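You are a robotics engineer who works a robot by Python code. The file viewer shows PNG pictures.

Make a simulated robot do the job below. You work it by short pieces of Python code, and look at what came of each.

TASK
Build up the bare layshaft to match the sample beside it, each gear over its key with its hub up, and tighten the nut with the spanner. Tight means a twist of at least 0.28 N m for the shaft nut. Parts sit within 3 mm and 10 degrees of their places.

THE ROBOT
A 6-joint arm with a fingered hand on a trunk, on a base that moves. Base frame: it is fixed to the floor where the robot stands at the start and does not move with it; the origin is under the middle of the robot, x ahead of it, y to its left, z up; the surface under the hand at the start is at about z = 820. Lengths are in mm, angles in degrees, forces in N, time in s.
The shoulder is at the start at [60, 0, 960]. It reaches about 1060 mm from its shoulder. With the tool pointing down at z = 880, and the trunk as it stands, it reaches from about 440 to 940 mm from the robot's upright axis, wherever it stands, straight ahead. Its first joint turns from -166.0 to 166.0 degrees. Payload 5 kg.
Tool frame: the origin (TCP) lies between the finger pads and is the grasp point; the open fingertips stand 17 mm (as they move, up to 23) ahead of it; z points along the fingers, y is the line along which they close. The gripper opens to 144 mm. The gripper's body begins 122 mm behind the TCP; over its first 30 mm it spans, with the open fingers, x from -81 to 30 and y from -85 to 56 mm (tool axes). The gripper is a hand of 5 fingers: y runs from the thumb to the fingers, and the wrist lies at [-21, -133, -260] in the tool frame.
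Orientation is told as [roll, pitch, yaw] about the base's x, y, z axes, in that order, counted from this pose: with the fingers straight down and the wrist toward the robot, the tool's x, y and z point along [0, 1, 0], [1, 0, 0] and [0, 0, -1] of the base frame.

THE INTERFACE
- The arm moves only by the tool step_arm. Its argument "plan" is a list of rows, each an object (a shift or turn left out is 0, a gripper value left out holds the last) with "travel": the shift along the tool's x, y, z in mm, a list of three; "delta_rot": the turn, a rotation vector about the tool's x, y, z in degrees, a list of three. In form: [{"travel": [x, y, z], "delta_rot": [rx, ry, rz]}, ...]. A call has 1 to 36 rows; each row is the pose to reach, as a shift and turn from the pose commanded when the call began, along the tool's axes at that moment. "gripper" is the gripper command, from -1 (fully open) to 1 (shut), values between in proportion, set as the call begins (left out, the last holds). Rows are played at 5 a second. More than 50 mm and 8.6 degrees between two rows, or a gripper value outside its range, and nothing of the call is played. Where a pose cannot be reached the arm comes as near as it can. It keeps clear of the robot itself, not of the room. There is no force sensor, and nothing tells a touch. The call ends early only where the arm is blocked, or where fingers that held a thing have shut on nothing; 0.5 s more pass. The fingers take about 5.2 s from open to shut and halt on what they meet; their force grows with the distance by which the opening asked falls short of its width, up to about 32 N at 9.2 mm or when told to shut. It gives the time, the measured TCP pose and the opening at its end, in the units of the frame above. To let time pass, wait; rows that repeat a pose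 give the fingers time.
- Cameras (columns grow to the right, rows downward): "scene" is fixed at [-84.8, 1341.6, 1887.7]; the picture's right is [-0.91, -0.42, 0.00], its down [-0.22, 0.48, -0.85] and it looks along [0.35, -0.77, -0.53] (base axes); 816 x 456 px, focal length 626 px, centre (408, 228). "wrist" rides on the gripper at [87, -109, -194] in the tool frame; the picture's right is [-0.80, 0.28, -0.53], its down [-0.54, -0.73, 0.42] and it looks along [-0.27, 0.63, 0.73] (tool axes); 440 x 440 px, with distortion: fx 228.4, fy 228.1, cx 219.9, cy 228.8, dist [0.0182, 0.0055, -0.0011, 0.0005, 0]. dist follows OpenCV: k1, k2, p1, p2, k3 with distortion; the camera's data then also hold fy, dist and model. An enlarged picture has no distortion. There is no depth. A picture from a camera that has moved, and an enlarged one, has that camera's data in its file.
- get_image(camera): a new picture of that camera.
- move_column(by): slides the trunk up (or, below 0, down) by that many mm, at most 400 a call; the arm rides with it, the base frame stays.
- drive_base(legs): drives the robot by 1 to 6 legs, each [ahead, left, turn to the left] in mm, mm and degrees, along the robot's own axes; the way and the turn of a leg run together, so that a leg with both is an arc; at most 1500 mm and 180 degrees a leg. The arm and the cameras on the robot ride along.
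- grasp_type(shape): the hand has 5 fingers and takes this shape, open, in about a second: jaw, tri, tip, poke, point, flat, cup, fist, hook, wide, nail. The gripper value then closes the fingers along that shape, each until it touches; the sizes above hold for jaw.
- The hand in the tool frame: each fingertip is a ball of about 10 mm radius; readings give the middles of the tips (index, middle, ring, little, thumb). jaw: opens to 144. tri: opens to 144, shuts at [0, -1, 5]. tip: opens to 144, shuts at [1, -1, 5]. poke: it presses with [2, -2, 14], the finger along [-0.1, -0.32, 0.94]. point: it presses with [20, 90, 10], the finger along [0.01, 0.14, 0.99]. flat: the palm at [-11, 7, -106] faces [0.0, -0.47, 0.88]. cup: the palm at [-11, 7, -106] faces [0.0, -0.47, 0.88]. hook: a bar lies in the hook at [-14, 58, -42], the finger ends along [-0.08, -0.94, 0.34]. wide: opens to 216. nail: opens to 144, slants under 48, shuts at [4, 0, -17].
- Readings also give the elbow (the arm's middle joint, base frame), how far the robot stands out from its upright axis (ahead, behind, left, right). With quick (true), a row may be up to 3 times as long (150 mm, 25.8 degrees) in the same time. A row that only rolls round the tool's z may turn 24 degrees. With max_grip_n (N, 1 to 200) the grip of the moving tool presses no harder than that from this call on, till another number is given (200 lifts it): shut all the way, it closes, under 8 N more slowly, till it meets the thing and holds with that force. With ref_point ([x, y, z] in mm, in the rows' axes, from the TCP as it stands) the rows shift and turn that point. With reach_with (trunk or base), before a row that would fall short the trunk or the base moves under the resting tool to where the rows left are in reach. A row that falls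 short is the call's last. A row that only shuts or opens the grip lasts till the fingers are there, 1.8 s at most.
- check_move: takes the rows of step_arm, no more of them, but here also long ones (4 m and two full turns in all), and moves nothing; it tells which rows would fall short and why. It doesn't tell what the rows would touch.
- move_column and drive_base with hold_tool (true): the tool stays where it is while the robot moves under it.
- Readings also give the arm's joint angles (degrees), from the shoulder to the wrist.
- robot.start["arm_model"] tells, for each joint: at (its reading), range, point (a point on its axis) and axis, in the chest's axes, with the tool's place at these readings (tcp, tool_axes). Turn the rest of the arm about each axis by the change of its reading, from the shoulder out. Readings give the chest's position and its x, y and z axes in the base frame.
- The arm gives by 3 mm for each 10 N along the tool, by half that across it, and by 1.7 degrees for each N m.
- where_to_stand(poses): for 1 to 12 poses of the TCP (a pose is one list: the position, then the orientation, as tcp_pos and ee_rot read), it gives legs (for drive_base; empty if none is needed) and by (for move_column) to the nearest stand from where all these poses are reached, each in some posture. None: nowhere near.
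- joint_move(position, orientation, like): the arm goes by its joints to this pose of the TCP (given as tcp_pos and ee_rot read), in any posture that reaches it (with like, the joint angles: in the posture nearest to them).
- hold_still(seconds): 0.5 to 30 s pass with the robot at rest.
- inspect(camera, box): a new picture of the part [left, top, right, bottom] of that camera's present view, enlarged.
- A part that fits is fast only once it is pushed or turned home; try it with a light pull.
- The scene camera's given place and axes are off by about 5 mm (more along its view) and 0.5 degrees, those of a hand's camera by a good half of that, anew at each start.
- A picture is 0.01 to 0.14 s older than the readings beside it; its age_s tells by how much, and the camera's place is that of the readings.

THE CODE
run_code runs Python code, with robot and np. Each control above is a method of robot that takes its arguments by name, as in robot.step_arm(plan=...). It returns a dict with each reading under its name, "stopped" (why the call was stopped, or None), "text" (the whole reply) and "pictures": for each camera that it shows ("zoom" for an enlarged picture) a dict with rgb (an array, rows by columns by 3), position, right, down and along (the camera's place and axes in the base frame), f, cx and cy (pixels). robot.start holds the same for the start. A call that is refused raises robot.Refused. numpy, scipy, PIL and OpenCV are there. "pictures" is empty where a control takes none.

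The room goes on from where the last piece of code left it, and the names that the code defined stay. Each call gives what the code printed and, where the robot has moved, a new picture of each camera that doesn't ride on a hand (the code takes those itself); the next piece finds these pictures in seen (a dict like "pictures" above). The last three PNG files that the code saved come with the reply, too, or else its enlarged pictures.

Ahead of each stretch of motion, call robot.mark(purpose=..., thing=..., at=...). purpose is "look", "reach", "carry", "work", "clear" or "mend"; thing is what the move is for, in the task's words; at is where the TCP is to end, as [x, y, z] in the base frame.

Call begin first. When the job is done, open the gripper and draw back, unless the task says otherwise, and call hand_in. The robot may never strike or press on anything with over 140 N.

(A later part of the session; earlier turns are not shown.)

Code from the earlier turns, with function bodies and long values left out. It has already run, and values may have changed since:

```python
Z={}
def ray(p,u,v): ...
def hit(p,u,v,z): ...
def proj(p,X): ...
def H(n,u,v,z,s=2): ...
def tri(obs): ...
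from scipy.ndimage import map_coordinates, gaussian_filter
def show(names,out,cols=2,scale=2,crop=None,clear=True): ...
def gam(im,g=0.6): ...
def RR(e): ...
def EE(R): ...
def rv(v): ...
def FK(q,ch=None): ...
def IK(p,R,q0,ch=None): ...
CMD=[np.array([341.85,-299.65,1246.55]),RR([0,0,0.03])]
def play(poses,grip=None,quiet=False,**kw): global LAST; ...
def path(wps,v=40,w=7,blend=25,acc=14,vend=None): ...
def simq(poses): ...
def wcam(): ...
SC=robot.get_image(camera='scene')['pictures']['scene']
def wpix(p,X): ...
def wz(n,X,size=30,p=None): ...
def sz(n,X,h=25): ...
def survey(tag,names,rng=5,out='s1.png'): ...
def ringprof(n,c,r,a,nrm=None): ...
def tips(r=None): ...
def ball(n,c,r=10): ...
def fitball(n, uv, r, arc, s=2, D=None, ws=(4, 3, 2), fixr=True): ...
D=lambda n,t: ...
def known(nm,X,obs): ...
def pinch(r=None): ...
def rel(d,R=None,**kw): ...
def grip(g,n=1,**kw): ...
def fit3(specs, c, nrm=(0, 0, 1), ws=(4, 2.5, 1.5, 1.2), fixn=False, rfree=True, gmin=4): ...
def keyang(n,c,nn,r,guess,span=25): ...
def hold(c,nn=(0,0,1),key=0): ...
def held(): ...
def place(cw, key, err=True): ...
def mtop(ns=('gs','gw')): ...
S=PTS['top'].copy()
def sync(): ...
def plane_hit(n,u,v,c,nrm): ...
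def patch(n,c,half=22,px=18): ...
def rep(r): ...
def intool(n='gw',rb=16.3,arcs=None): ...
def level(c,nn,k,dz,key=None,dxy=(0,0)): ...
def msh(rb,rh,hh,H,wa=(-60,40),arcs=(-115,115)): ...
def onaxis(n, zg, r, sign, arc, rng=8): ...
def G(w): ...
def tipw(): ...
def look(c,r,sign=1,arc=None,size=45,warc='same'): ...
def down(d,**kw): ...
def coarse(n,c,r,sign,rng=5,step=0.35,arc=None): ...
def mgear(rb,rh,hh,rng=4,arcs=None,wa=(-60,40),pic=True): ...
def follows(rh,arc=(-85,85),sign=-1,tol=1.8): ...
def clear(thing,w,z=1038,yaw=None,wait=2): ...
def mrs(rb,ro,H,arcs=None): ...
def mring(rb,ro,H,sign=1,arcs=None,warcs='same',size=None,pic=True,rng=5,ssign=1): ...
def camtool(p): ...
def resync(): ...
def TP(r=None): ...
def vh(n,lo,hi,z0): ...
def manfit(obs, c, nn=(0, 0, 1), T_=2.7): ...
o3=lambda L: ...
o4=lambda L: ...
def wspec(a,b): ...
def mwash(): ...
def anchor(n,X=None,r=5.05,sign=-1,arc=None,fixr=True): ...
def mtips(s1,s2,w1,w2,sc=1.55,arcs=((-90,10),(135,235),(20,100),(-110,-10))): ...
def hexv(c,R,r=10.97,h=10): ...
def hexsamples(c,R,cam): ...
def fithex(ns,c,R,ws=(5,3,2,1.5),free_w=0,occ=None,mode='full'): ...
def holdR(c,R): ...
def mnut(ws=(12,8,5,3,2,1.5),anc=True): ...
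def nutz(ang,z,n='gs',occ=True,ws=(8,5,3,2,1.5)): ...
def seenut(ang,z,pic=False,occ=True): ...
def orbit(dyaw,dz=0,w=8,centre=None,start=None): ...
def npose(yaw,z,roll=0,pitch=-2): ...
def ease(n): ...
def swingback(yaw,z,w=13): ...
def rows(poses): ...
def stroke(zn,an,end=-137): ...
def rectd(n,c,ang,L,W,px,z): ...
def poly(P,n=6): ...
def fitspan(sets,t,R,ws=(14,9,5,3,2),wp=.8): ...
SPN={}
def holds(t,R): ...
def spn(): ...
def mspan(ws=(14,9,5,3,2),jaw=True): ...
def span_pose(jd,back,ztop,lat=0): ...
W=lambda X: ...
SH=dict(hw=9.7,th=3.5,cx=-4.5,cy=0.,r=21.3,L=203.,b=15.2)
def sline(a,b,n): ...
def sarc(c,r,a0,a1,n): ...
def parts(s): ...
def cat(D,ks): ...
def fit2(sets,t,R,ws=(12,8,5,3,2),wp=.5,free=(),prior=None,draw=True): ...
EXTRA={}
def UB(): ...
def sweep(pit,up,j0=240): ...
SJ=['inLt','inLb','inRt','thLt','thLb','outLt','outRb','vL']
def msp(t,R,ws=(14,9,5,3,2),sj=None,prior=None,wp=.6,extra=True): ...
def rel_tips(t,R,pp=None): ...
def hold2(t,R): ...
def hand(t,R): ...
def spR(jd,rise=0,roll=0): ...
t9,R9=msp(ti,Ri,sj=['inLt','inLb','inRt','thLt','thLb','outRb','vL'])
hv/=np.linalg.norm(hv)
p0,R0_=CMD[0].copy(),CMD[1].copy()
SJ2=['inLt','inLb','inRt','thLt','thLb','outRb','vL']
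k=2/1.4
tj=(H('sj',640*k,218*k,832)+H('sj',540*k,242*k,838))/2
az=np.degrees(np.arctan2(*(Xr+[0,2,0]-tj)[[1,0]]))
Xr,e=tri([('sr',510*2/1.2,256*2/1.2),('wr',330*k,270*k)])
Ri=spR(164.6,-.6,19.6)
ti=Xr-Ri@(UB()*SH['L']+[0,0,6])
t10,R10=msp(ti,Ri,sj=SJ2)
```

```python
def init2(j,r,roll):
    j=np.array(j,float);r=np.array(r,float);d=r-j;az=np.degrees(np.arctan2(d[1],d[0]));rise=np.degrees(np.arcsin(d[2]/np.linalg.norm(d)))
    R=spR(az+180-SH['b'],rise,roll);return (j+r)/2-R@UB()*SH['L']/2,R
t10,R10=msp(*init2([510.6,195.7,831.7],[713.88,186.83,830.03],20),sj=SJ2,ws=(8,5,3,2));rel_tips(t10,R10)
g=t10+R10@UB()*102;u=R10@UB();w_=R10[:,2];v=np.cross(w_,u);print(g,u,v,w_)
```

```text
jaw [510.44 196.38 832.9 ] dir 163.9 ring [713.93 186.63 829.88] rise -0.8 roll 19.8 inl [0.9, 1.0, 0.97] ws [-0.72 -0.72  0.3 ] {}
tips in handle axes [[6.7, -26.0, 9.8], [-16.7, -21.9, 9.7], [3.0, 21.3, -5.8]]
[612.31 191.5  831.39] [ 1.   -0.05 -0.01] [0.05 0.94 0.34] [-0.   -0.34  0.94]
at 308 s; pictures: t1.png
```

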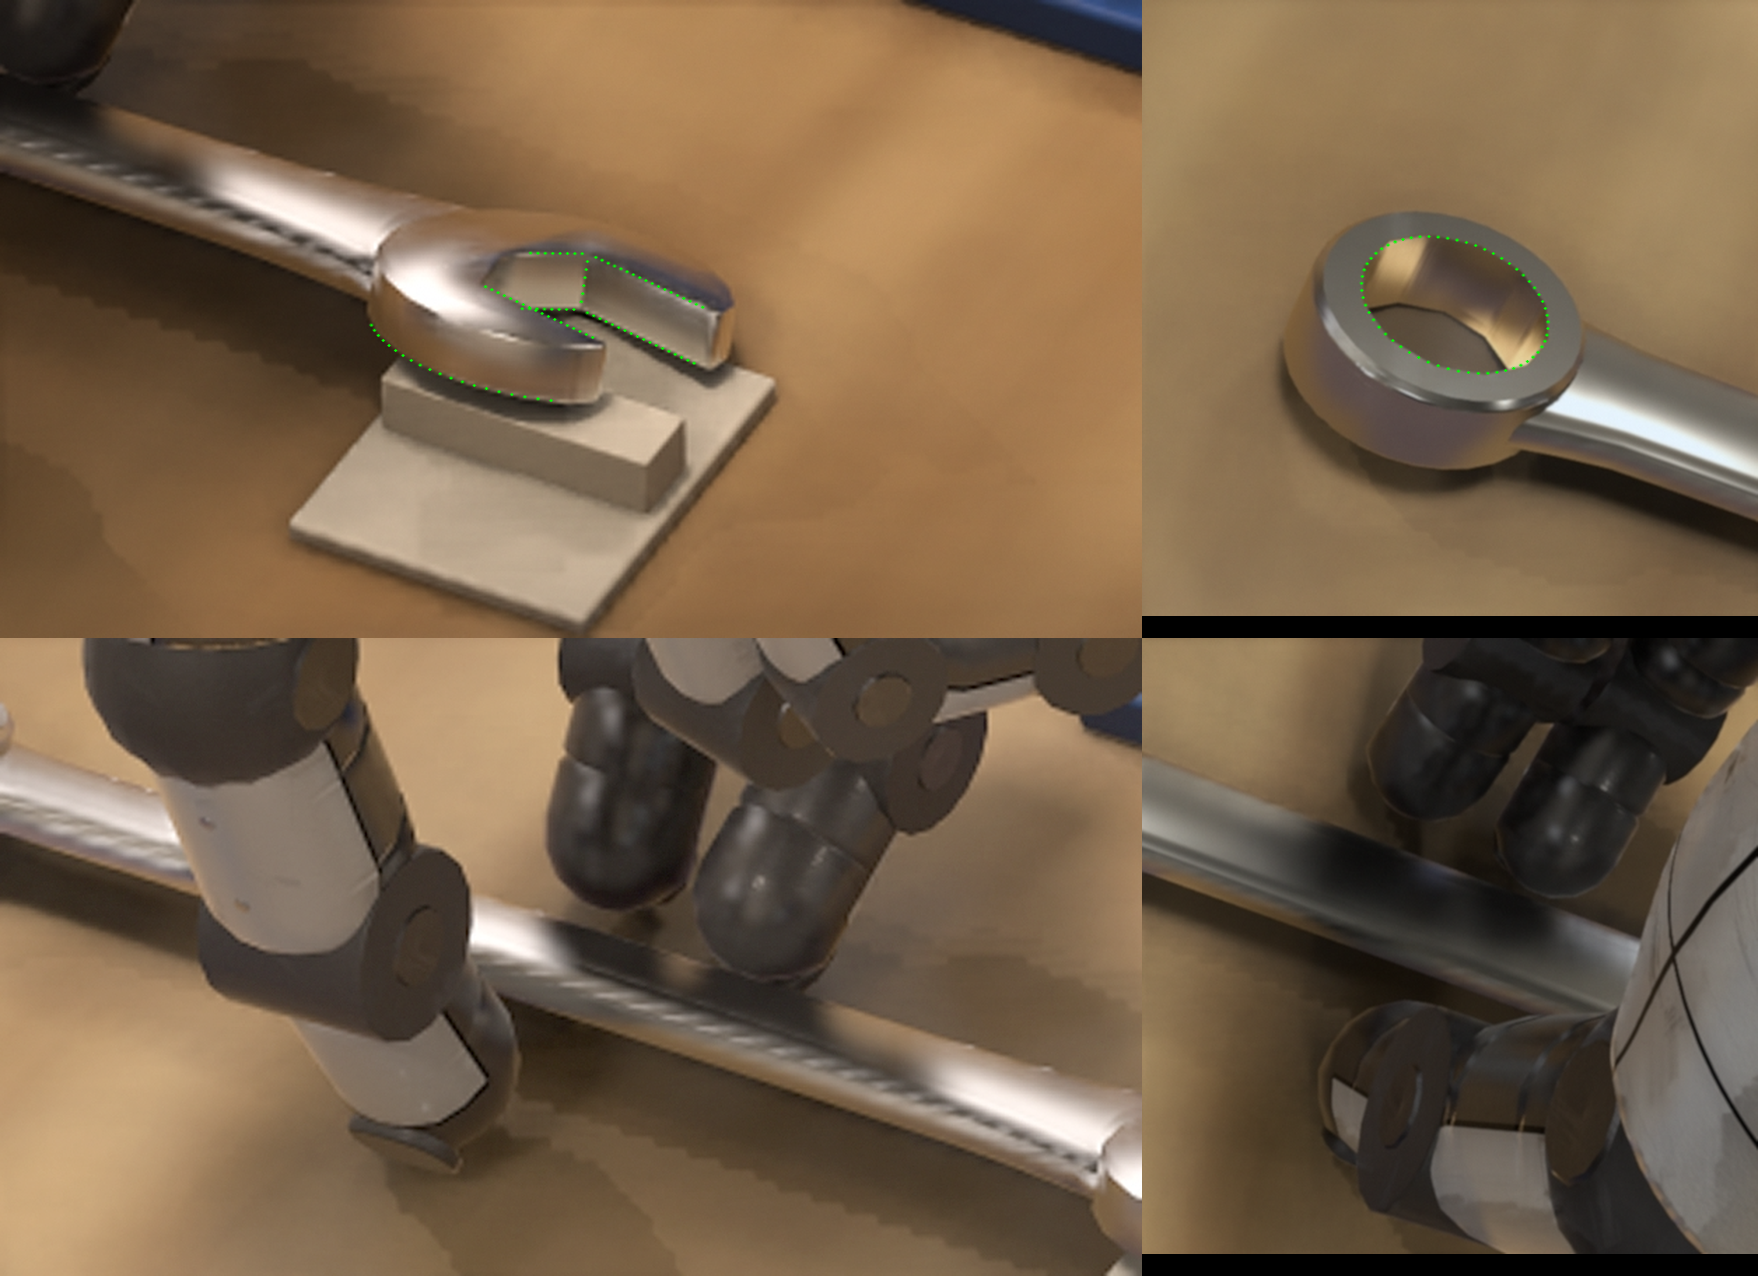

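```python
F=np.c_[u,v,w_];Rn=F@RR([0,-2,-90]);g=t10+R10@UB()*102.8
pn=g+F@[-4.0,-.37,-9.8];print(pn,EE(Rn),pn+Rn@[3.5,21,-16],pn+Rn@[4,15,-16])
robot.mark(purpose='mend',thing='spanner',at=[float(x) for x in pn])
up=path([(CMD[0]+[0,0,16],CMD[1]),(pn+w_*49,Rn)],v=10,w=4.5,blend=10,acc=6);simq(up+[(pn,Rn)])
play(up,max_grip_n=200)
LAST=robot.grasp_type(shape='nail');print(LAST['fingertips'])
hs=list(np.linspace(48.5,32,18))+[30,27.5,24.5,21,17.5,14.5,12.5,12]
play([(pn+w_*h,Rn) for h in hs],G(23))
t11,R11=msp(t10,R10,sj=SJ2,ws=(8,5,3,2));rel_tips(t11,R11)
```

```text
[609.12 194.63 822.09] [ -0.89  17.85 -93.02] [611.55 169.59 830.83] [612.35 175.27 832.66]
rows 10 end q [-24.  28.   0.  88. -43.  89.  97.] margin 43 max step 5.8
t 309.7 tcp [610.3, 178.2, 867.0] [-0.9, 17.9, -92.8] err [ 1.3   0.22 -1.17] [0.05 0.01 0.22] w 27.4 
  tips [[11.8, 23.0, 6.0], [-12.1, 23.6, 4.7], [-0.2, -25.0, 4.0]] world [[621.0, 157.7, 854.0], [597.1, 157.7, 855.5], [611.3, 203.2, 870.9]] q [-23, 24, 0, 86, -46, 94, 92]
[[1.1, 80.1, 4.3], [-11.5, -6.0, -62.1], [-35.5, -10.4, -78.8], [-51.2, -10.5, -86.5], [-0.7, -81.5, 2.8]]
t 318.4 tcp [610.4, 192.4, 832.0] [-0.9, 17.8, -92.9] err [ 1.31  1.85 -1.38] [-0.05  0.01  0.12] w 22.9 
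  tips [[4.2, 21.8, -15.7], [3.2, -23.7, -17.8]] world [[613.5, 166.7, 840.2], [614.7, 209.3, 856.1]] q [-24, 27, 0, 88, -44, 90, 96]
jaw [510.62 195.93 832.48] dir 163.9 ring [714.13 186.43 829.66] rise -0.8 roll 19.8 inl [0.88, 1.0, 0.98] ws [ 0.31  0.52 -0.27] {}
tips in handle axes [[0.8, -21.2, 18.8], [-0.2, 24.3, 19.4]]
at 318 s; pictures: scene, t1.png
```

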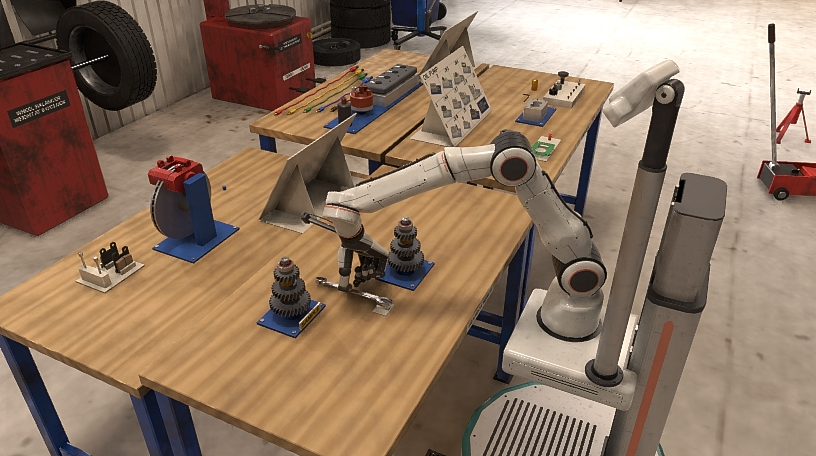

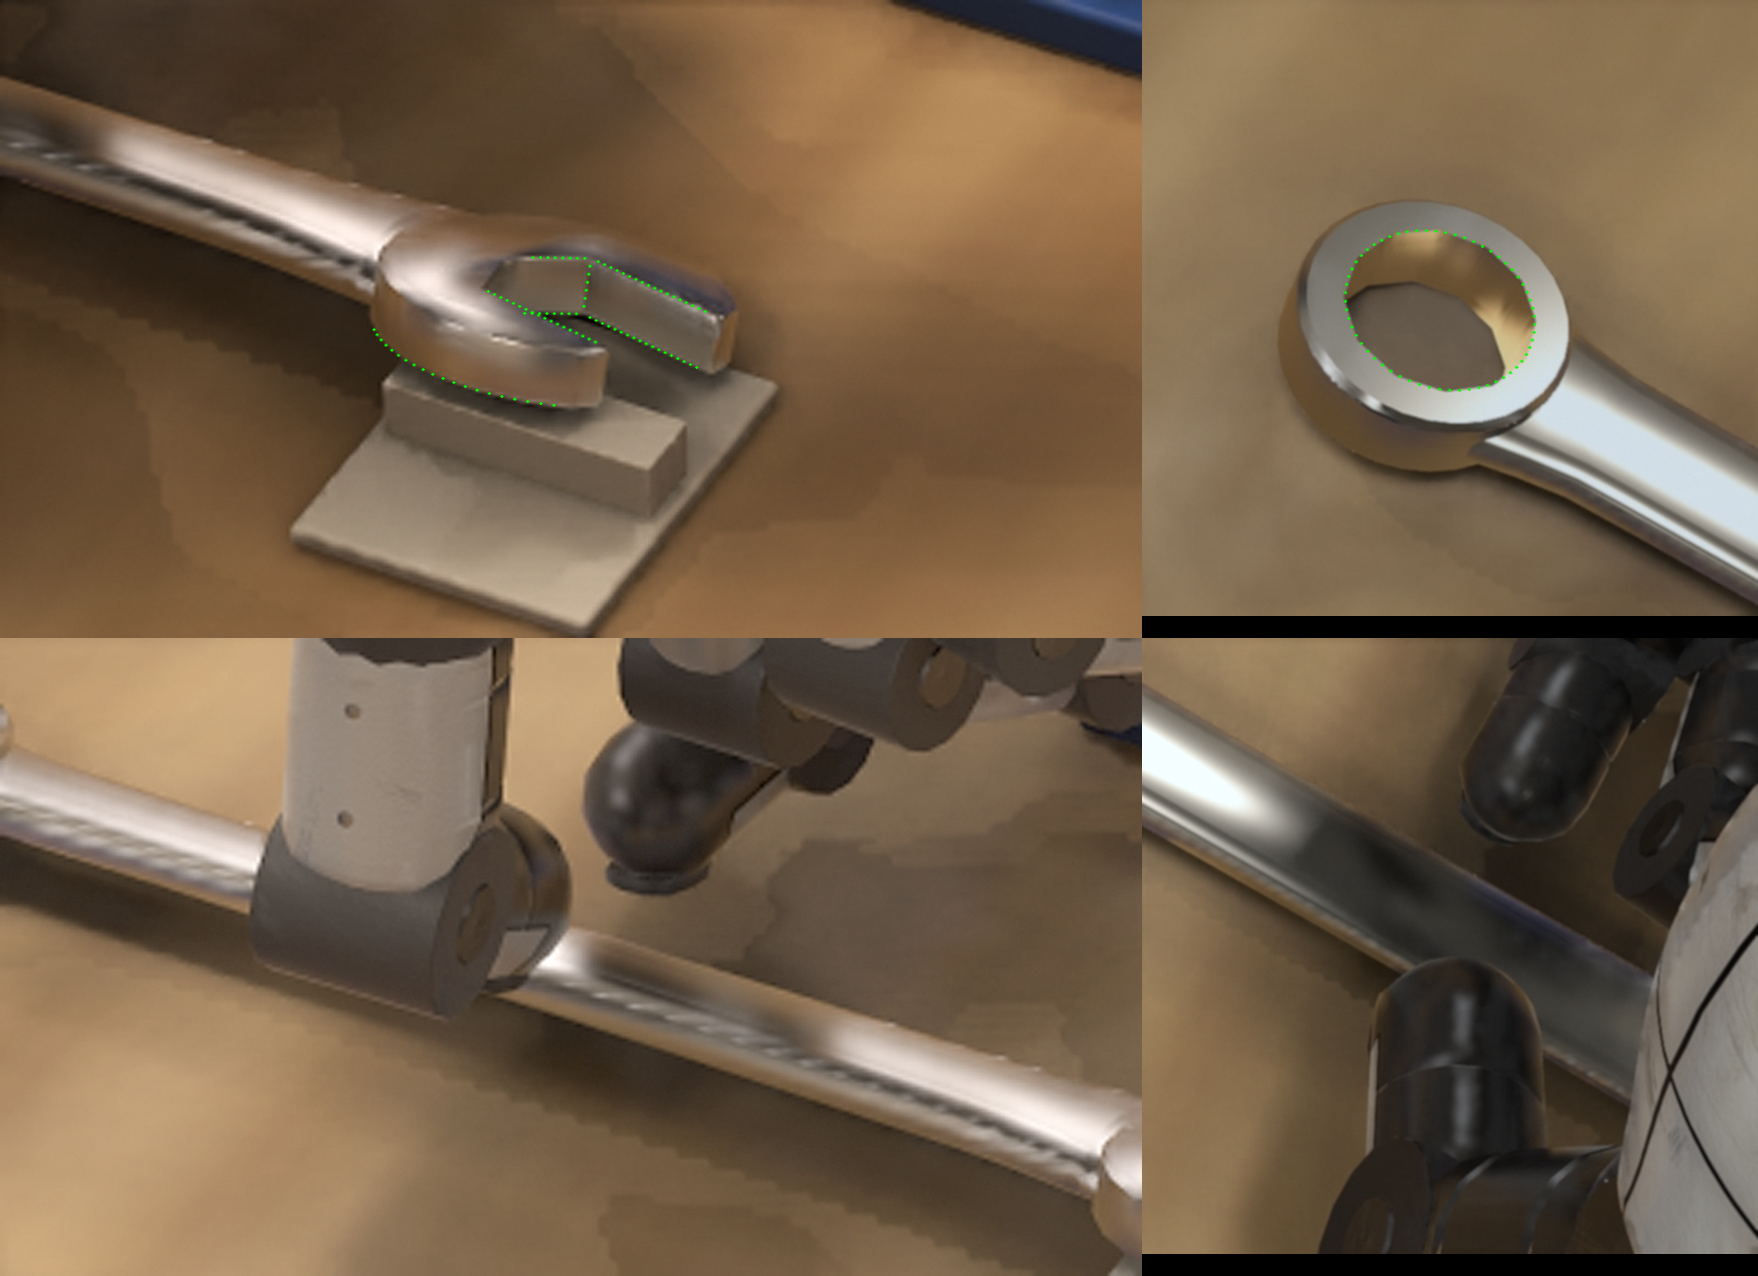

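```python
import linecache
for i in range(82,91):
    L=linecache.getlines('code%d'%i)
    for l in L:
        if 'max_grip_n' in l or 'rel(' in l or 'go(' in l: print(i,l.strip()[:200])
T=tipw();sz('f1',T[0],14.5);wz('f2',T[0],18)
for n in('f1','f2'): Z[n]['rgb']=gam(Z[n]['rgb'],.55)
show(['f1','f2'],'t1.png',2,1.55)
```

```text
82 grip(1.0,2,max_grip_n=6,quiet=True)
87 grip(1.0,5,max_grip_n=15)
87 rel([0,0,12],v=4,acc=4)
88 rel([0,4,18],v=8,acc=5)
at 318 s; pictures: t1.png
```

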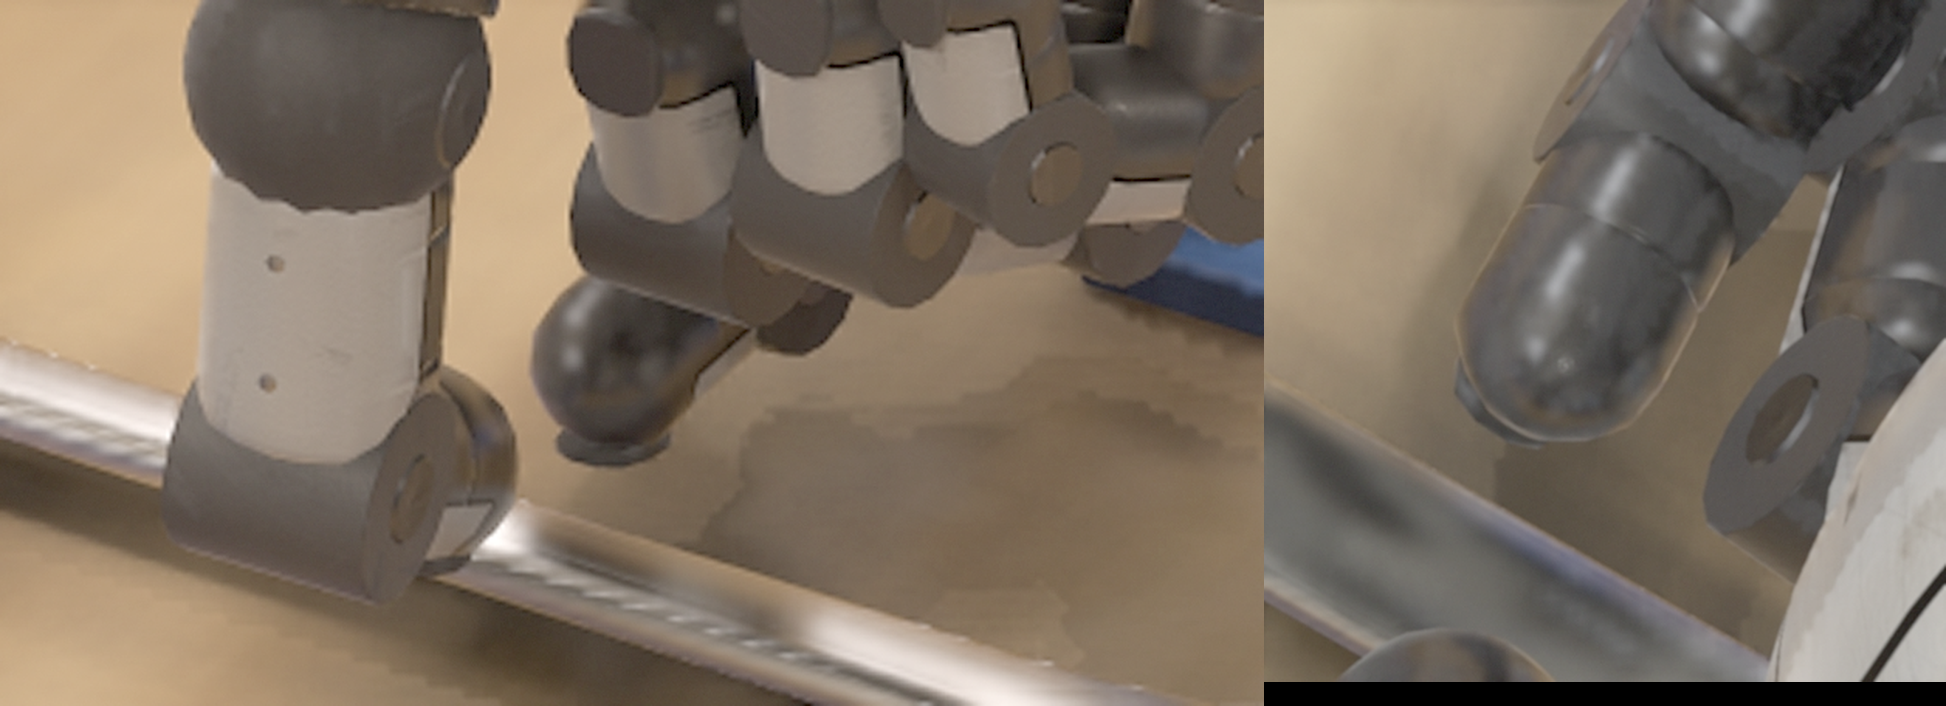

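```python
pn2=pn-1.3*v
play([(pn2+w_*h,Rn) for h in (10,6.5,3.5,2)],quiet=True)
play([(pn2+w_*h,Rn) for h in (1.3,.5,0,-.3,-.3,-.3)],1.0,max_grip_n=15)
t11,R11=msp(t10,R10,sj=SJ2,ws=(12,8,5,3,2));rel_tips(t11,R11)
```

```text
t 321.3 tcp [611.5, 194.0, 822.4] [-0.9, 17.8, -92.9] err [2.45 0.49 1.03] [-0.05  0.01  0.12] w 13.3 
  tips [[4.3, 15.9, -15.3], [3.9, -19.4, -18.0]] world [[615.0, 174.0, 832.0], [616.3, 206.8, 845.4]] q [-24, 28, 0, 88, -43, 89, 97]
jaw [511.05 195.72 832.42] dir 164.3 ring [714.61 187.75 828.97] rise -1.0 roll 19.7 inl [0.85, 0.33, 0.25] ws [ 0.1   0.17 -0.04] {}
tips in handle axes [[0.3, -17.1, 6.4], [0.2, 18.3, 8.0]]
at 321 s; pictures: scene, t1.png
```

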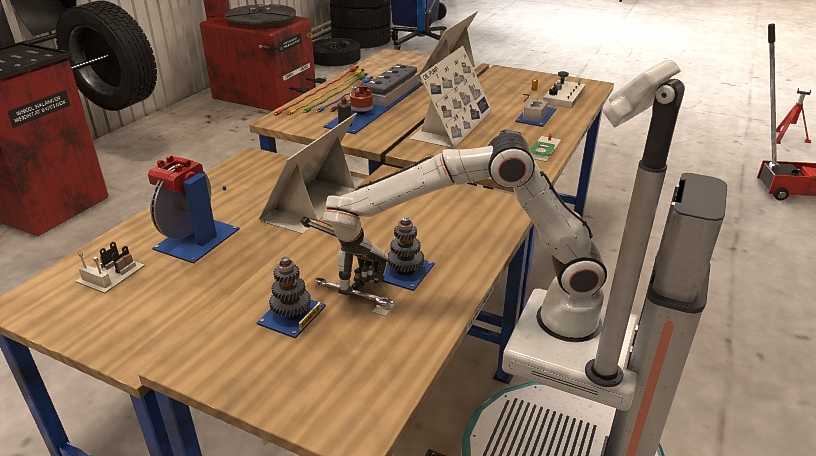

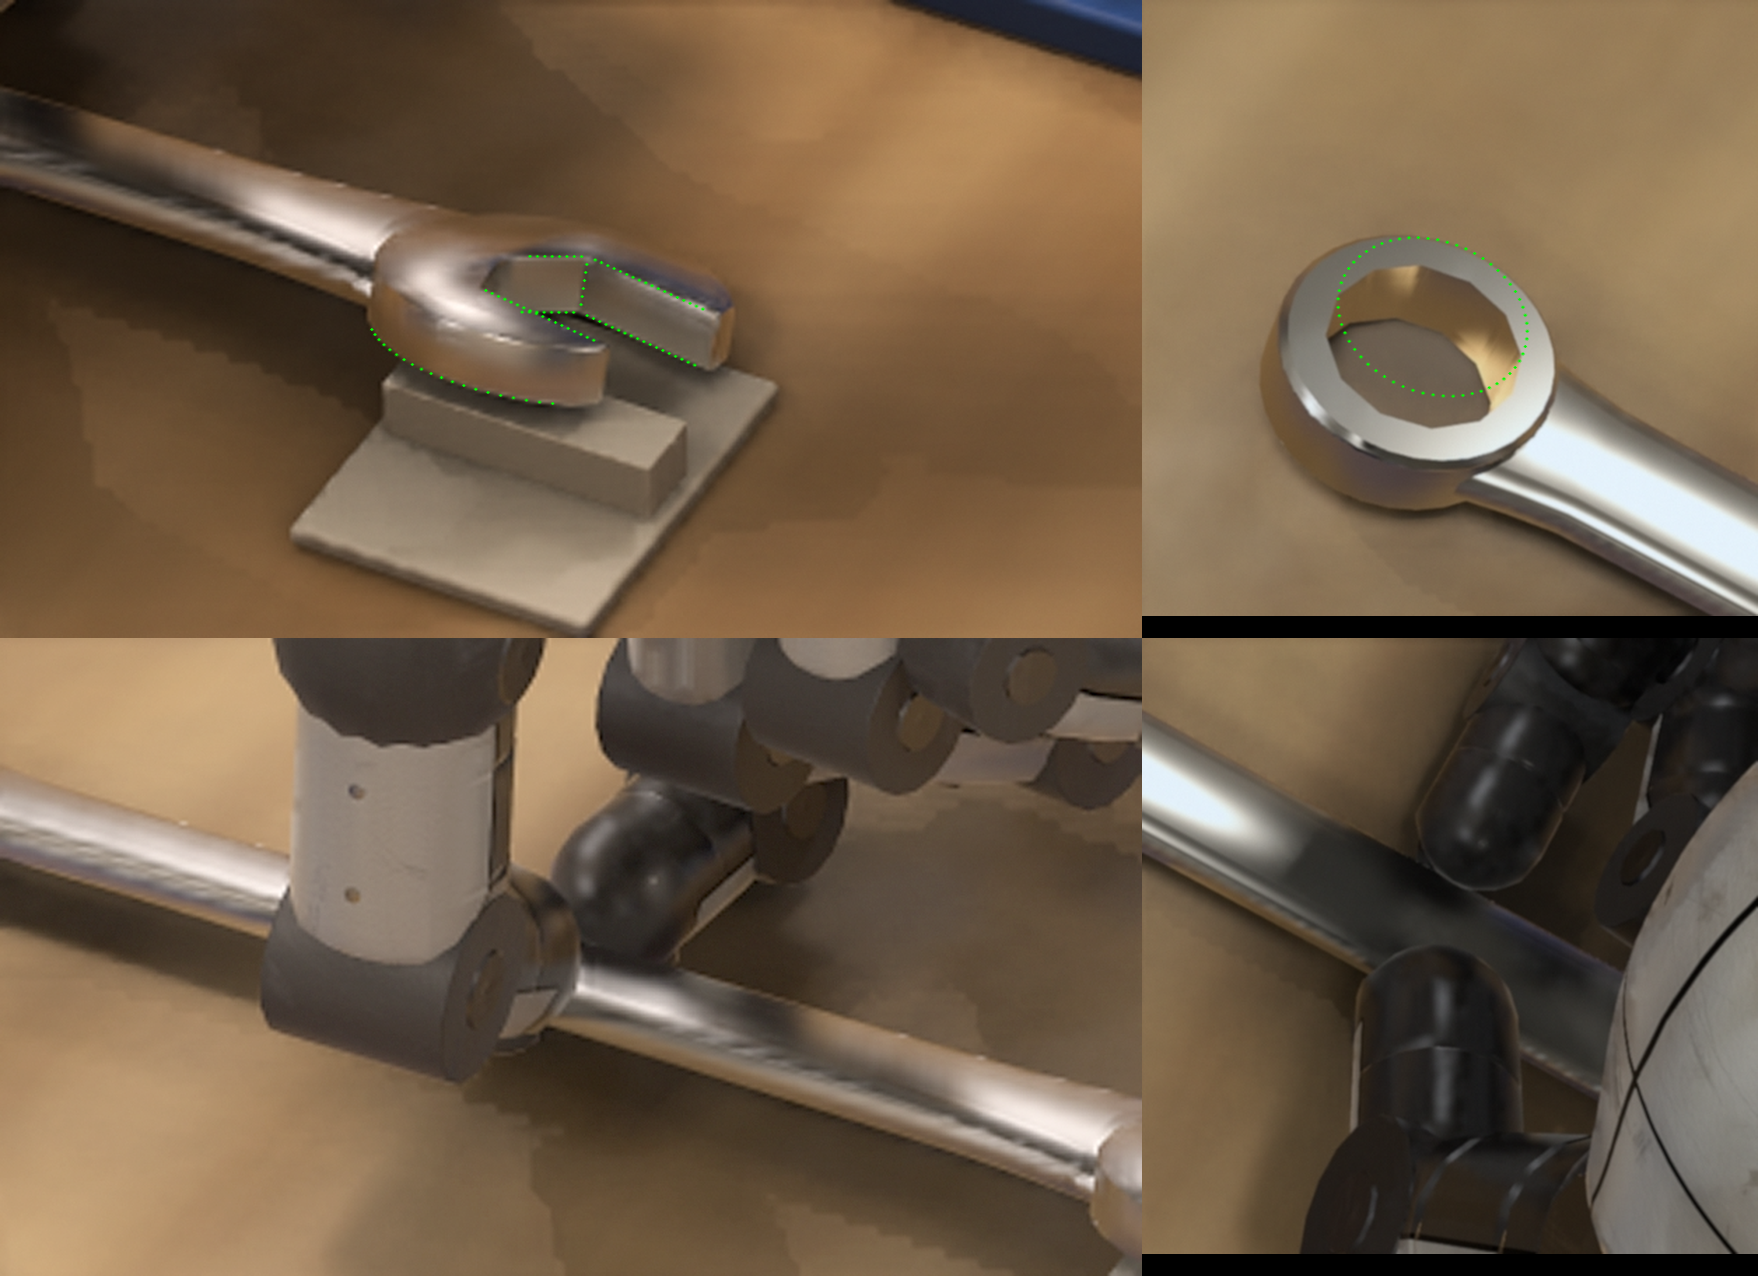

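```python
def shift2(n,ks,t,R,rng=45):
    p=Z[n];M=cat(dict(parts(SH),**EXTRA),ks);P=proj(p,M[0]@R.T+t);T=proj(p,(M[0]+1e-3*M[1])@R.T+t)-P;N=np.c_[T[:,1],-T[:,0]];N/=np.linalg.norm(N,axis=1)[:,None]
    g=gaussian_filter(p['rgb'].astype(float),(1.6,1.6,0));gy,gx=np.gradient(g,axis=(0,1))
    d=np.arange(-rng,rng+1);D=np.stack(np.meshgrid(d,d),-1).reshape(-1,1,2);Q=np.floor(P[None]+D).astype(int)
    Q[...,0]=Q[...,0].clip(0,g.shape[1]-1);Q[...,1]=Q[...,1].clip(0,g.shape[0]-1)
    a=gx[Q[...,1],Q[...,0]];b=gy[Q[...,1],Q[...,0]]
    gn=np.linalg.norm(a*N[None,:,:1]+b*N[None,:,1:],axis=-1);gt=np.linalg.norm(-a*N[None,:,1:]+b*N[None,:,:1],axis=-1)
    sc=np.sqrt(np.clip(gn-1.5*gt,0,12)).sum(1);return D[sc.argmax(),0]
def msp2(t,R,sj=None,prior=None,wp=.6,anch=None,out='t1.png'):
    sj=sj or SJ;rg=t+R@(UB()*SH['L']+[0,0,6]);g=t+R@UB()*102;u=R@UB();roll=np.degrees(np.arcsin(np.cross(R[:,2],u)[2]))
    sz('sj',t,14.5);sz('sr',rg,14.5);wz('wr',rg,40);wz('wh',g,45)
    if anch: anch()
    ob=[(n,*(2*(proj(Z[n],rg)+shift2(n,['ring'],t,R,70)))) for n in('sr','wr')];Xr,e=tri(ob);Xr=Xr-6*R[:,2]
    o,d=ray(Z['sj'],*(proj(Z['sj'],t)+shift2('sj',sj,t,R,70)));j0=2*g-Xr;j=o+d*((j0-o)@d)
    s_=np.arange(-8,8,.1);c=(np.linalg.norm(j+s_[:,None]*d-Xr,axis=1)-SH['L'])**2+(s_/6)**2;j=j+s_[c.argmin()]*d
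    print('coarse',j,Xr,e)
    o=fit2([('sj',sj),('sr',['ring']),('wr',['ring'])],*init2(j,Xr,roll),ws=(9,6,4,3,2),wp=wp,prior=prior)
    show(['sj','wr','sr','wh'],out,2,1.4);return o[:2]
hold2(t10,R10)
gA=t10+R10@UB()*102;uA=R10@UB();poses=[]
for h,a in zip((1,3,6,9.5,13,16,18.5,20),(0,0,0,1.5,4,7,9,10)):
    R_=rv(-uA*a)@R10;poses.append(hand(gA+[0,-.1*h,h]-R_@UB()*102,R_))
play(poses)
t12,R12=msp2(*spn(),sj=SJ2);rel_tips(t12,R12)
```

```text
t 323.4 tcp [610.8, 189.5, 839.6] [-1.0, 8.0, -92.8] err [ 1.83 -0.24 -1.6 ] [0.16 0.13 0.08] w 11.0 
  tips [[4.3, 15.9, -15.3], [4.4, -18.3, -17.8]] world [[614.5, 171.4, 852.5], [616.3, 204.9, 859.7]] q [-28, 31, 0, 82, -56, 101, 96]
coarse [511.45 199.28 855.67] [714.19 184.1  842.19] [0.88, 0.88]
jaw [511.68 200.6  856.23] dir 161.2 ring [714.15 183.19 841.44] rise -4.2 roll 13.2 inl [0.75, 1.0, 1.0] ws [ 0.62  0.91 -0.45] {}
tips in handle axes [[0.9, -18.4, 9.8], [-0.7, 15.9, 9.0]]
at 323 s; pictures: scene, t1.png
```

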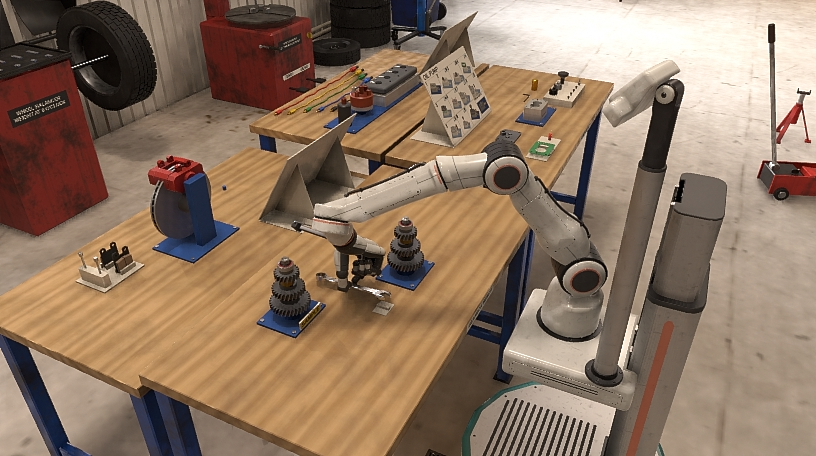

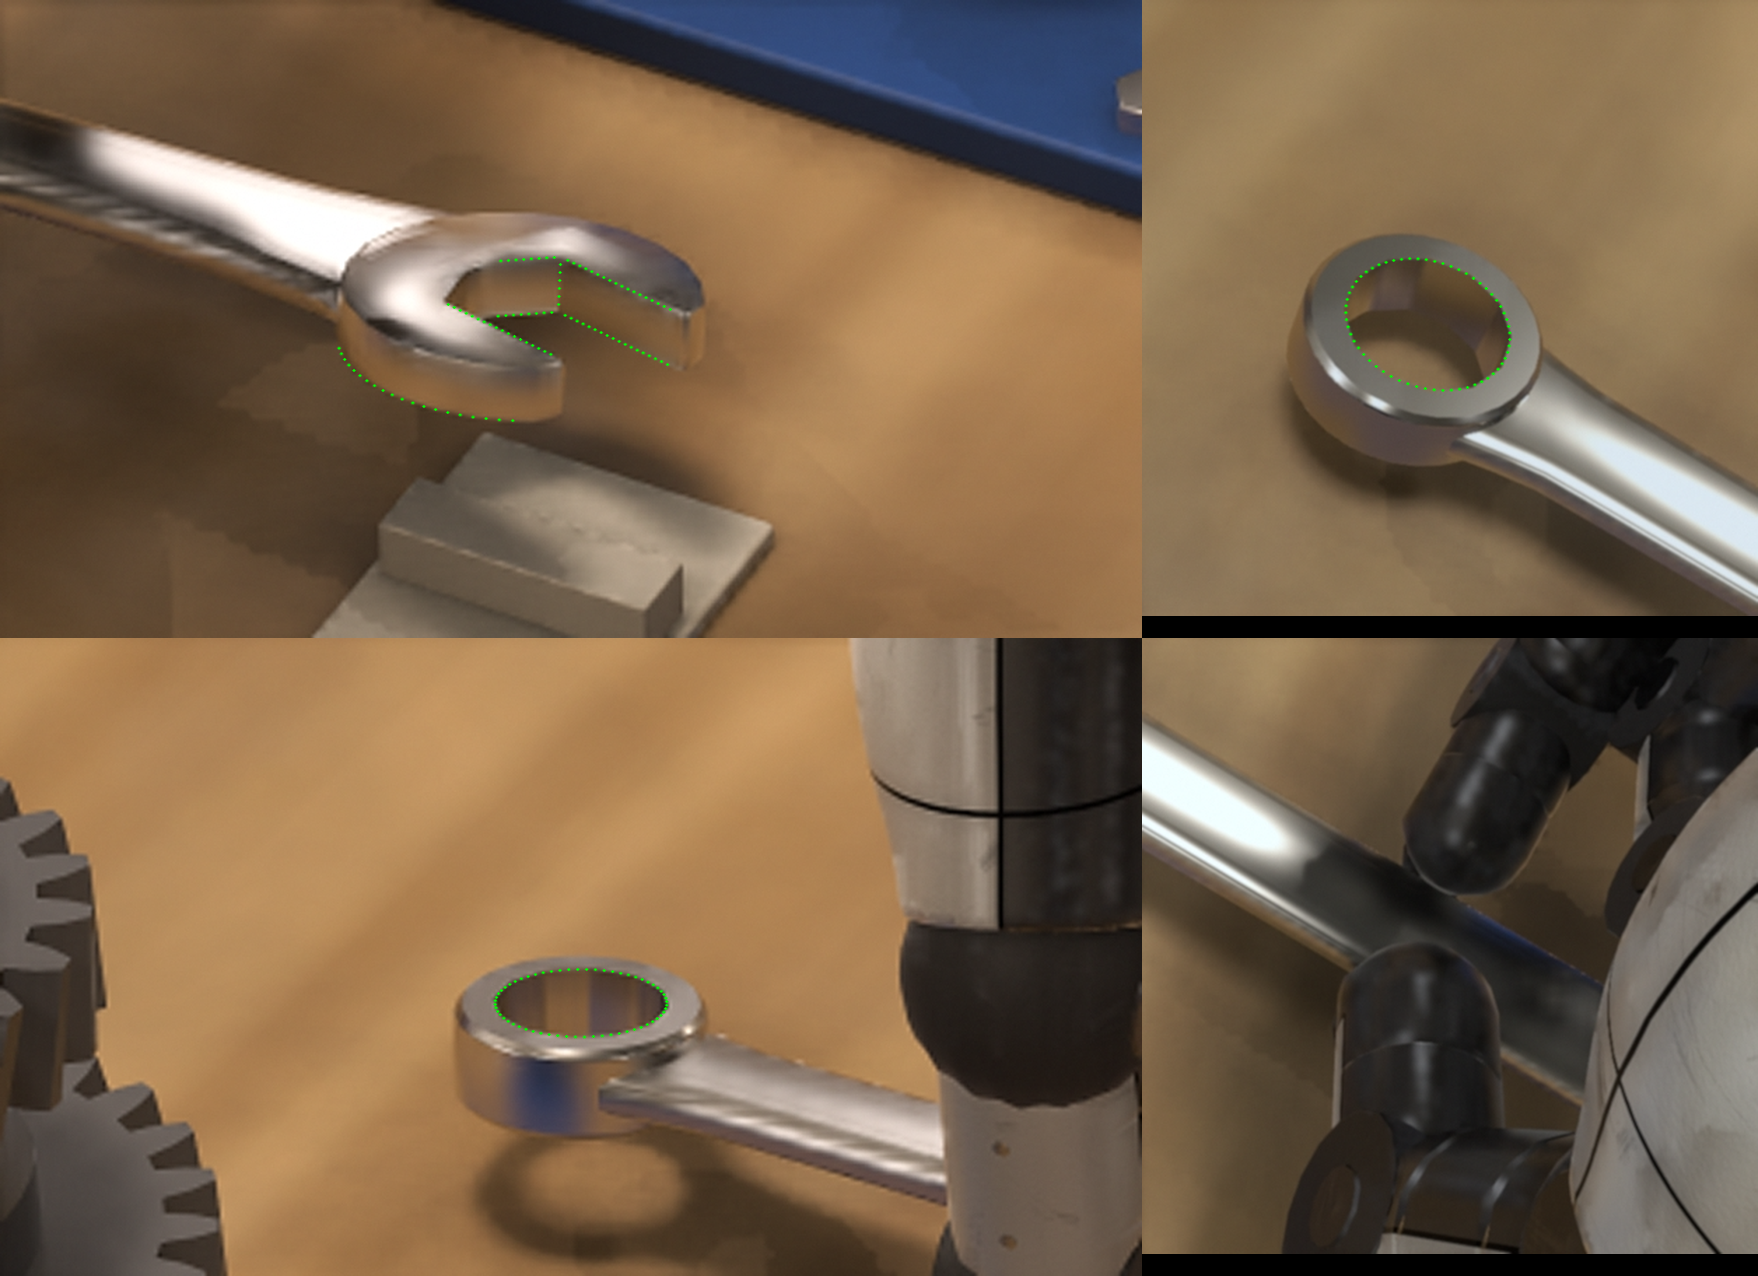

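```python
hold2(t12,R12)
def jp(jd,back,z=994.6,lat=0,rise=0,roll=0):
    R=spR(jd,rise,roll);d=np.array([np.cos(np.radians(jd)),np.sin(np.radians(jd)),0]);return np.array([S[0],S[1],z])-back*d+lat*np.cross([0,0,1],d),R
def sweep(up,j0=180):
    q=np.array(LAST['joint angles']);out=[]
    for jd in range(j0,-40,-5):
        p_,R_=hand(*jp(jd,0))
        q,e,m=IK(p_,R_,q,np.array(LAST['chest position'])+[0,0,up])
        if e>1 or m<5: break
        if jd%30==0 and jd<150: out.append((jd,q.round(0).tolist()))
    print(up,'to',jd+5,q.round(0),out)
for up in (0,60,100,130,160,200): sweep(up)
p_,R_=hand(*jp(119.4,0));print(p_,EE(R_))
# line of sight to the nut against wrist and forearm
o=SC['position'];d=np.array([S[0],S[1],995])-o;d/=np.linalg.norm(d)
for jd in(180,150,120,90,60,30):
    p_,R_=hand(*jp(jd,0));out=[]
    for X in([-21,-133,-260],[-40,-70,-170],[-70,20,-110]):
        X=p_+R_@X-o;out.append(round(np.linalg.norm(X-d*(X@d))))
    print(jd,p_+R_@[-21,-133,-260],out)
```

```text
0 to 115 [  -7.   31.    0.   66. -100.  165.   71.] [(120, [-9.0, 30.0, 0.0, 68.0, -93.0, 152.0, 75.0])]
60 to 25 [ 13.  14.   0.  99. -22. 129. 172.] [(120, [-9.0, 31.0, 0.0, 74.0, -80.0, 138.0, 91.0]), (90, [-2.0, 32.0, 0.0, 73.0, -80.0, 156.0, 98.0]), (60, [6.0, 27.0, 0.0, 81.0, -62.0, 154.0, 123.0]), (30, [12.0, 17.0, 0.0, 94.0, -32.0, 136.0, 160.0])]
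100 to 30 [ 13.  18.   0.  99. -22. 125. 169.] [(120, [-9.0, 32.0, 0.0, 78.0, -74.0, 130.0, 98.0]), (90, [-2.0, 33.0, 0.0, 77.0, -70.0, 144.0, 109.0]), (60, [6.0, 28.0, 0.0, 84.0, -53.0, 143.0, 132.0]), (30, [12.0, 19.0, 0.0, 97.0, -27.0, 128.0, 164.0])]
130 to 30 [ 13.  20.   0. 101. -19. 119. 171.] [(120, [-9.0, 34.0, 0.0, 80.0, -70.0, 125.0, 103.0]), (90, [-2.0, 35.0, 0.0, 79.0, -65.0, 137.0, 114.0]), (60, [6.0, 30.0, 0.0, 86.0, -48.0, 136.0, 137.0]), (30, [12.0, 21.0, 0.0, 99.0, -23.0, 122.0, 166.0])]
160 to 35 [ 12.  24.   0. 100. -20. 117. 168.] [(120, [-9.0, 36.0, 0.0, 81.0, -67.0, 120.0, 107.0]), (90, [-2.0, 36.0, 0.0, 80.0, -61.0, 131.0, 119.0]), (60, [6.0, 32.0, 0.0, 87.0, -44.0, 130.0, 141.0])]
200 to 35 [ 12.  27.   0. 102. -17. 110. 170.] [(120, [-9.0, 38.0, 0.0, 83.0, -64.0, 114.0, 112.0]), (90, [-2.0, 39.0, 0.0, 82.0, -56.0, 124.0, 125.0]), (60, [6.0, 35.0, 0.0, 89.0, -39.0, 123.0, 145.0])]
[589.94 -35.11 987.49] [   2.74   -5.54 -133.79]
180 [ 544.18  200.34 1232.15] [155, 112, 99]
150 [ 622.14  169.14 1232.15] [216, 144, 101]
120 [ 674.05  103.15 1232.15] [261, 166, 101]
90 [ 686.02   20.04 1232.15] [283, 176, 98]
60 [ 654.82  -57.92 1232.15] [287, 178, 94]
30 [ 588.83 -109.83 1232.15] [287, 178, 86]
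at 323 s; pictures: none, as the robot has not moved
```

```python
print(hit(SC,259,219,820.5),hit(SC,301,232,820.5),hit(SC,354,186,820.5))
JA=119.4
pe,Re=hand(*jp(JA,0))
robot.mark(purpose='carry',thing='spanner',at=[float(x) for x in pe])
r=robot.move_column(by=100);print(r['text']);LAST=r
CMD[0]=CMD[0]+[0,0,100]
t13,R13=msp2(*spn(),sj=SJ2);rel_tips(t13,R13);print(spn()[0])
```

```text
[1076.74  -18.65  820.5 ] [910.94 -11.14 820.5 ] [ 907.75 -344.42  820.5 ]
clock: 325.1
tcp_pos: [610.2, 191.1, 939.1]
ee_rot: [-0.9, 8.0, -92.8]
grip_width: 10.6
shape: nail
fingertips: [[4.3, 15.9, -15.3], [-11.6, -3.3, -83.1], [-35.7, -6.1, -93.5], [-52.6, -8.4, -100.2], [4.4, -18.3, -17.8]]
joint angles: [-28.0, 30.8, 0.0, 82.4, -55.4, 100.8, 95.7]
elbow: [252.4, 100.4, 1341.7]
trunk travel left (down, up): [-469.0, 121.0]
robot x, y, heading: [2.6, 2.2, 0.3]
stands out: [723.0, 319.0, 345.0, 319.0]
chest position: [2.0, 1.8, 1059.1]
chest axes: [[1.0, 0.0, -0.0013], [0.0, 1.0, -0.0012], [0.0013, 0.0012, 1.0]]
coarse [512.26 199.91 954.41] [714.93 183.25 938.9 ] [0.56, 0.56]
jaw [511.89 200.27 954.64] dir 161.3 ring [714.32 183.09 939.16] rise -4.4 roll 14.1 inl [0.94, 1.0, 0.98] ws [ 0.84  0.77 -0.14] {}
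tips in handle axes [[0.5, -17.6, 11.9], [-1.1, 16.7, 10.6]]
[511.68 200.6  956.23]
at 325 s; pictures: scene, t1.png
```

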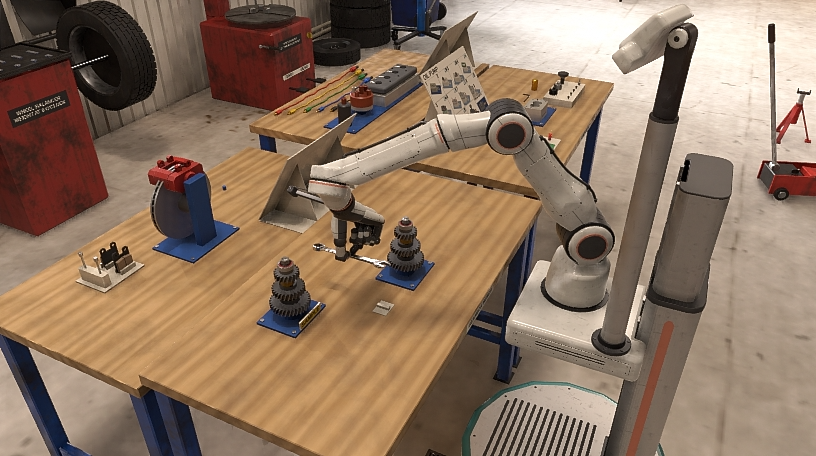

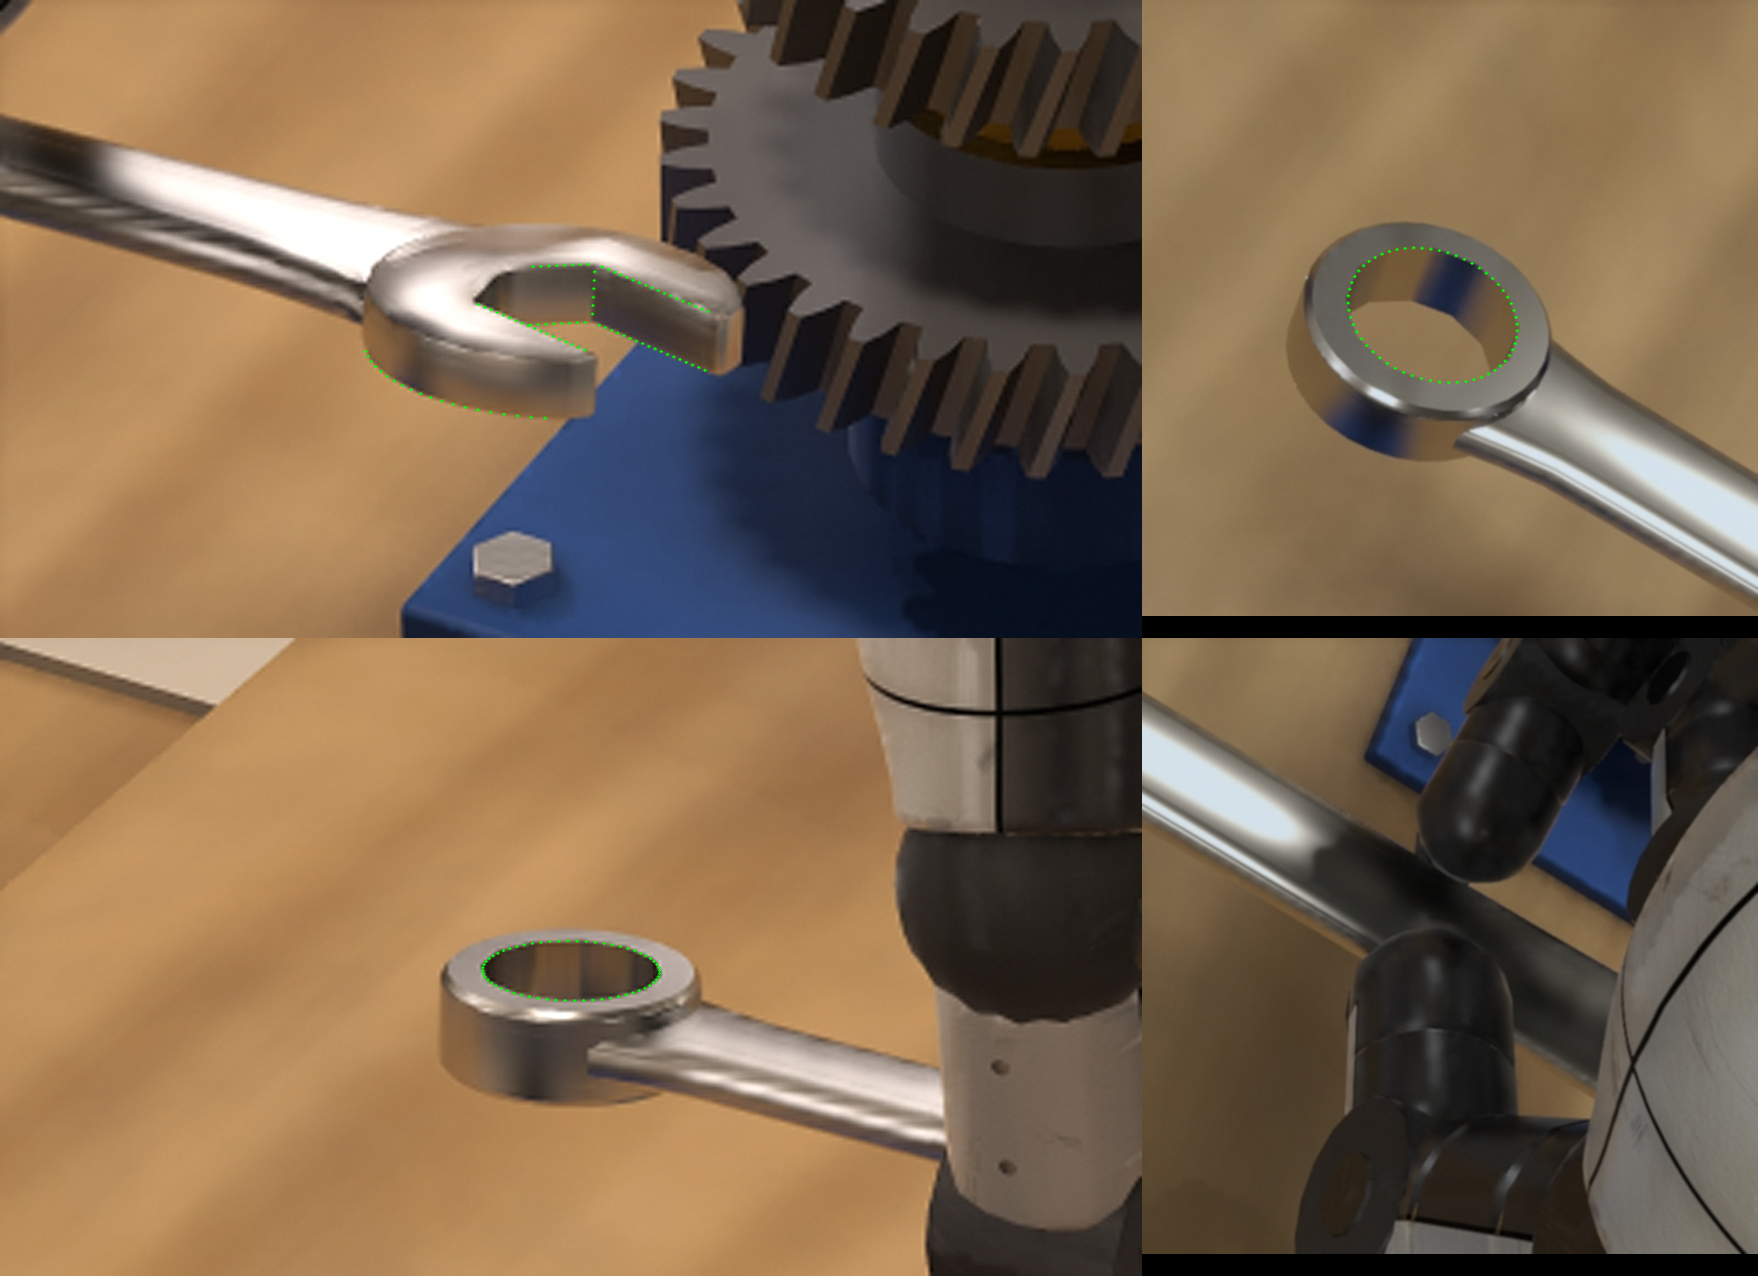

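```python
CMD[0]=CMD[0]+[0,0,-1];hold2(t13,R13)
w1=hand(np.array([578,105,1003.]),spR(140,0,2));w2=hand(np.array([585,15,1003.]),spR(124));w3=hand(*jp(JA,36,996.5))
po=path([w1,w2,w3],v=18,w=3.5,blend=60,acc=4);simq(po)
J=np.array([p_+R_@SPN['t'] for p_,R_ in po]);print(np.linalg.norm(J[:,:2]-S[:2],axis=1).round(0),J[:,2].round(0))
play(po)
t,R=spn();print(t)
sz('sj',t,14.5);sz('sall',t+R@UB()*90,34);wz('wr',t+R@UB()*SH['L'],40);wz('wh',t+R@UB()*102,45)
show(['sj','wr','sall','wh'],'t1.png',2,1.5)
```

```text
rows 23 end q [ -7.  35.   0.  73. -77. 131.  94.] margin 29 max step 3.3
[160. 155. 148. 139. 129. 118. 109. 100.  92.  84.  77.  69.  63.  58.  56.  54.  52.  48.  43.  40.  38.  36.  36.] [ 956.  958.  962.  967.  972.  978.  984.  989.  994.  997. 1000. 1002. 1003. 1003. 1003. 1002. 1001. 1000.  999.  998.  997.  997.  996.]
t 330.1 tcp [609.9, -65.8, 989.9] [3.0, -6.6, -133.5] err [ 2.24  0.28 -0.39] [-0.16  0.02  0.34] w 10.7 
  tips [[5.0, 16.6, -15.3], [3.0, -17.9, -18.0]] world [[602.8, -79.4, 1007.2], [625.1, -52.8, 1005.9]] q [-7, 35, 0, 73, -77, 132, 94]
[542.62   7.91 996.5 ]
at 330 s; pictures: scene, t1.png
```

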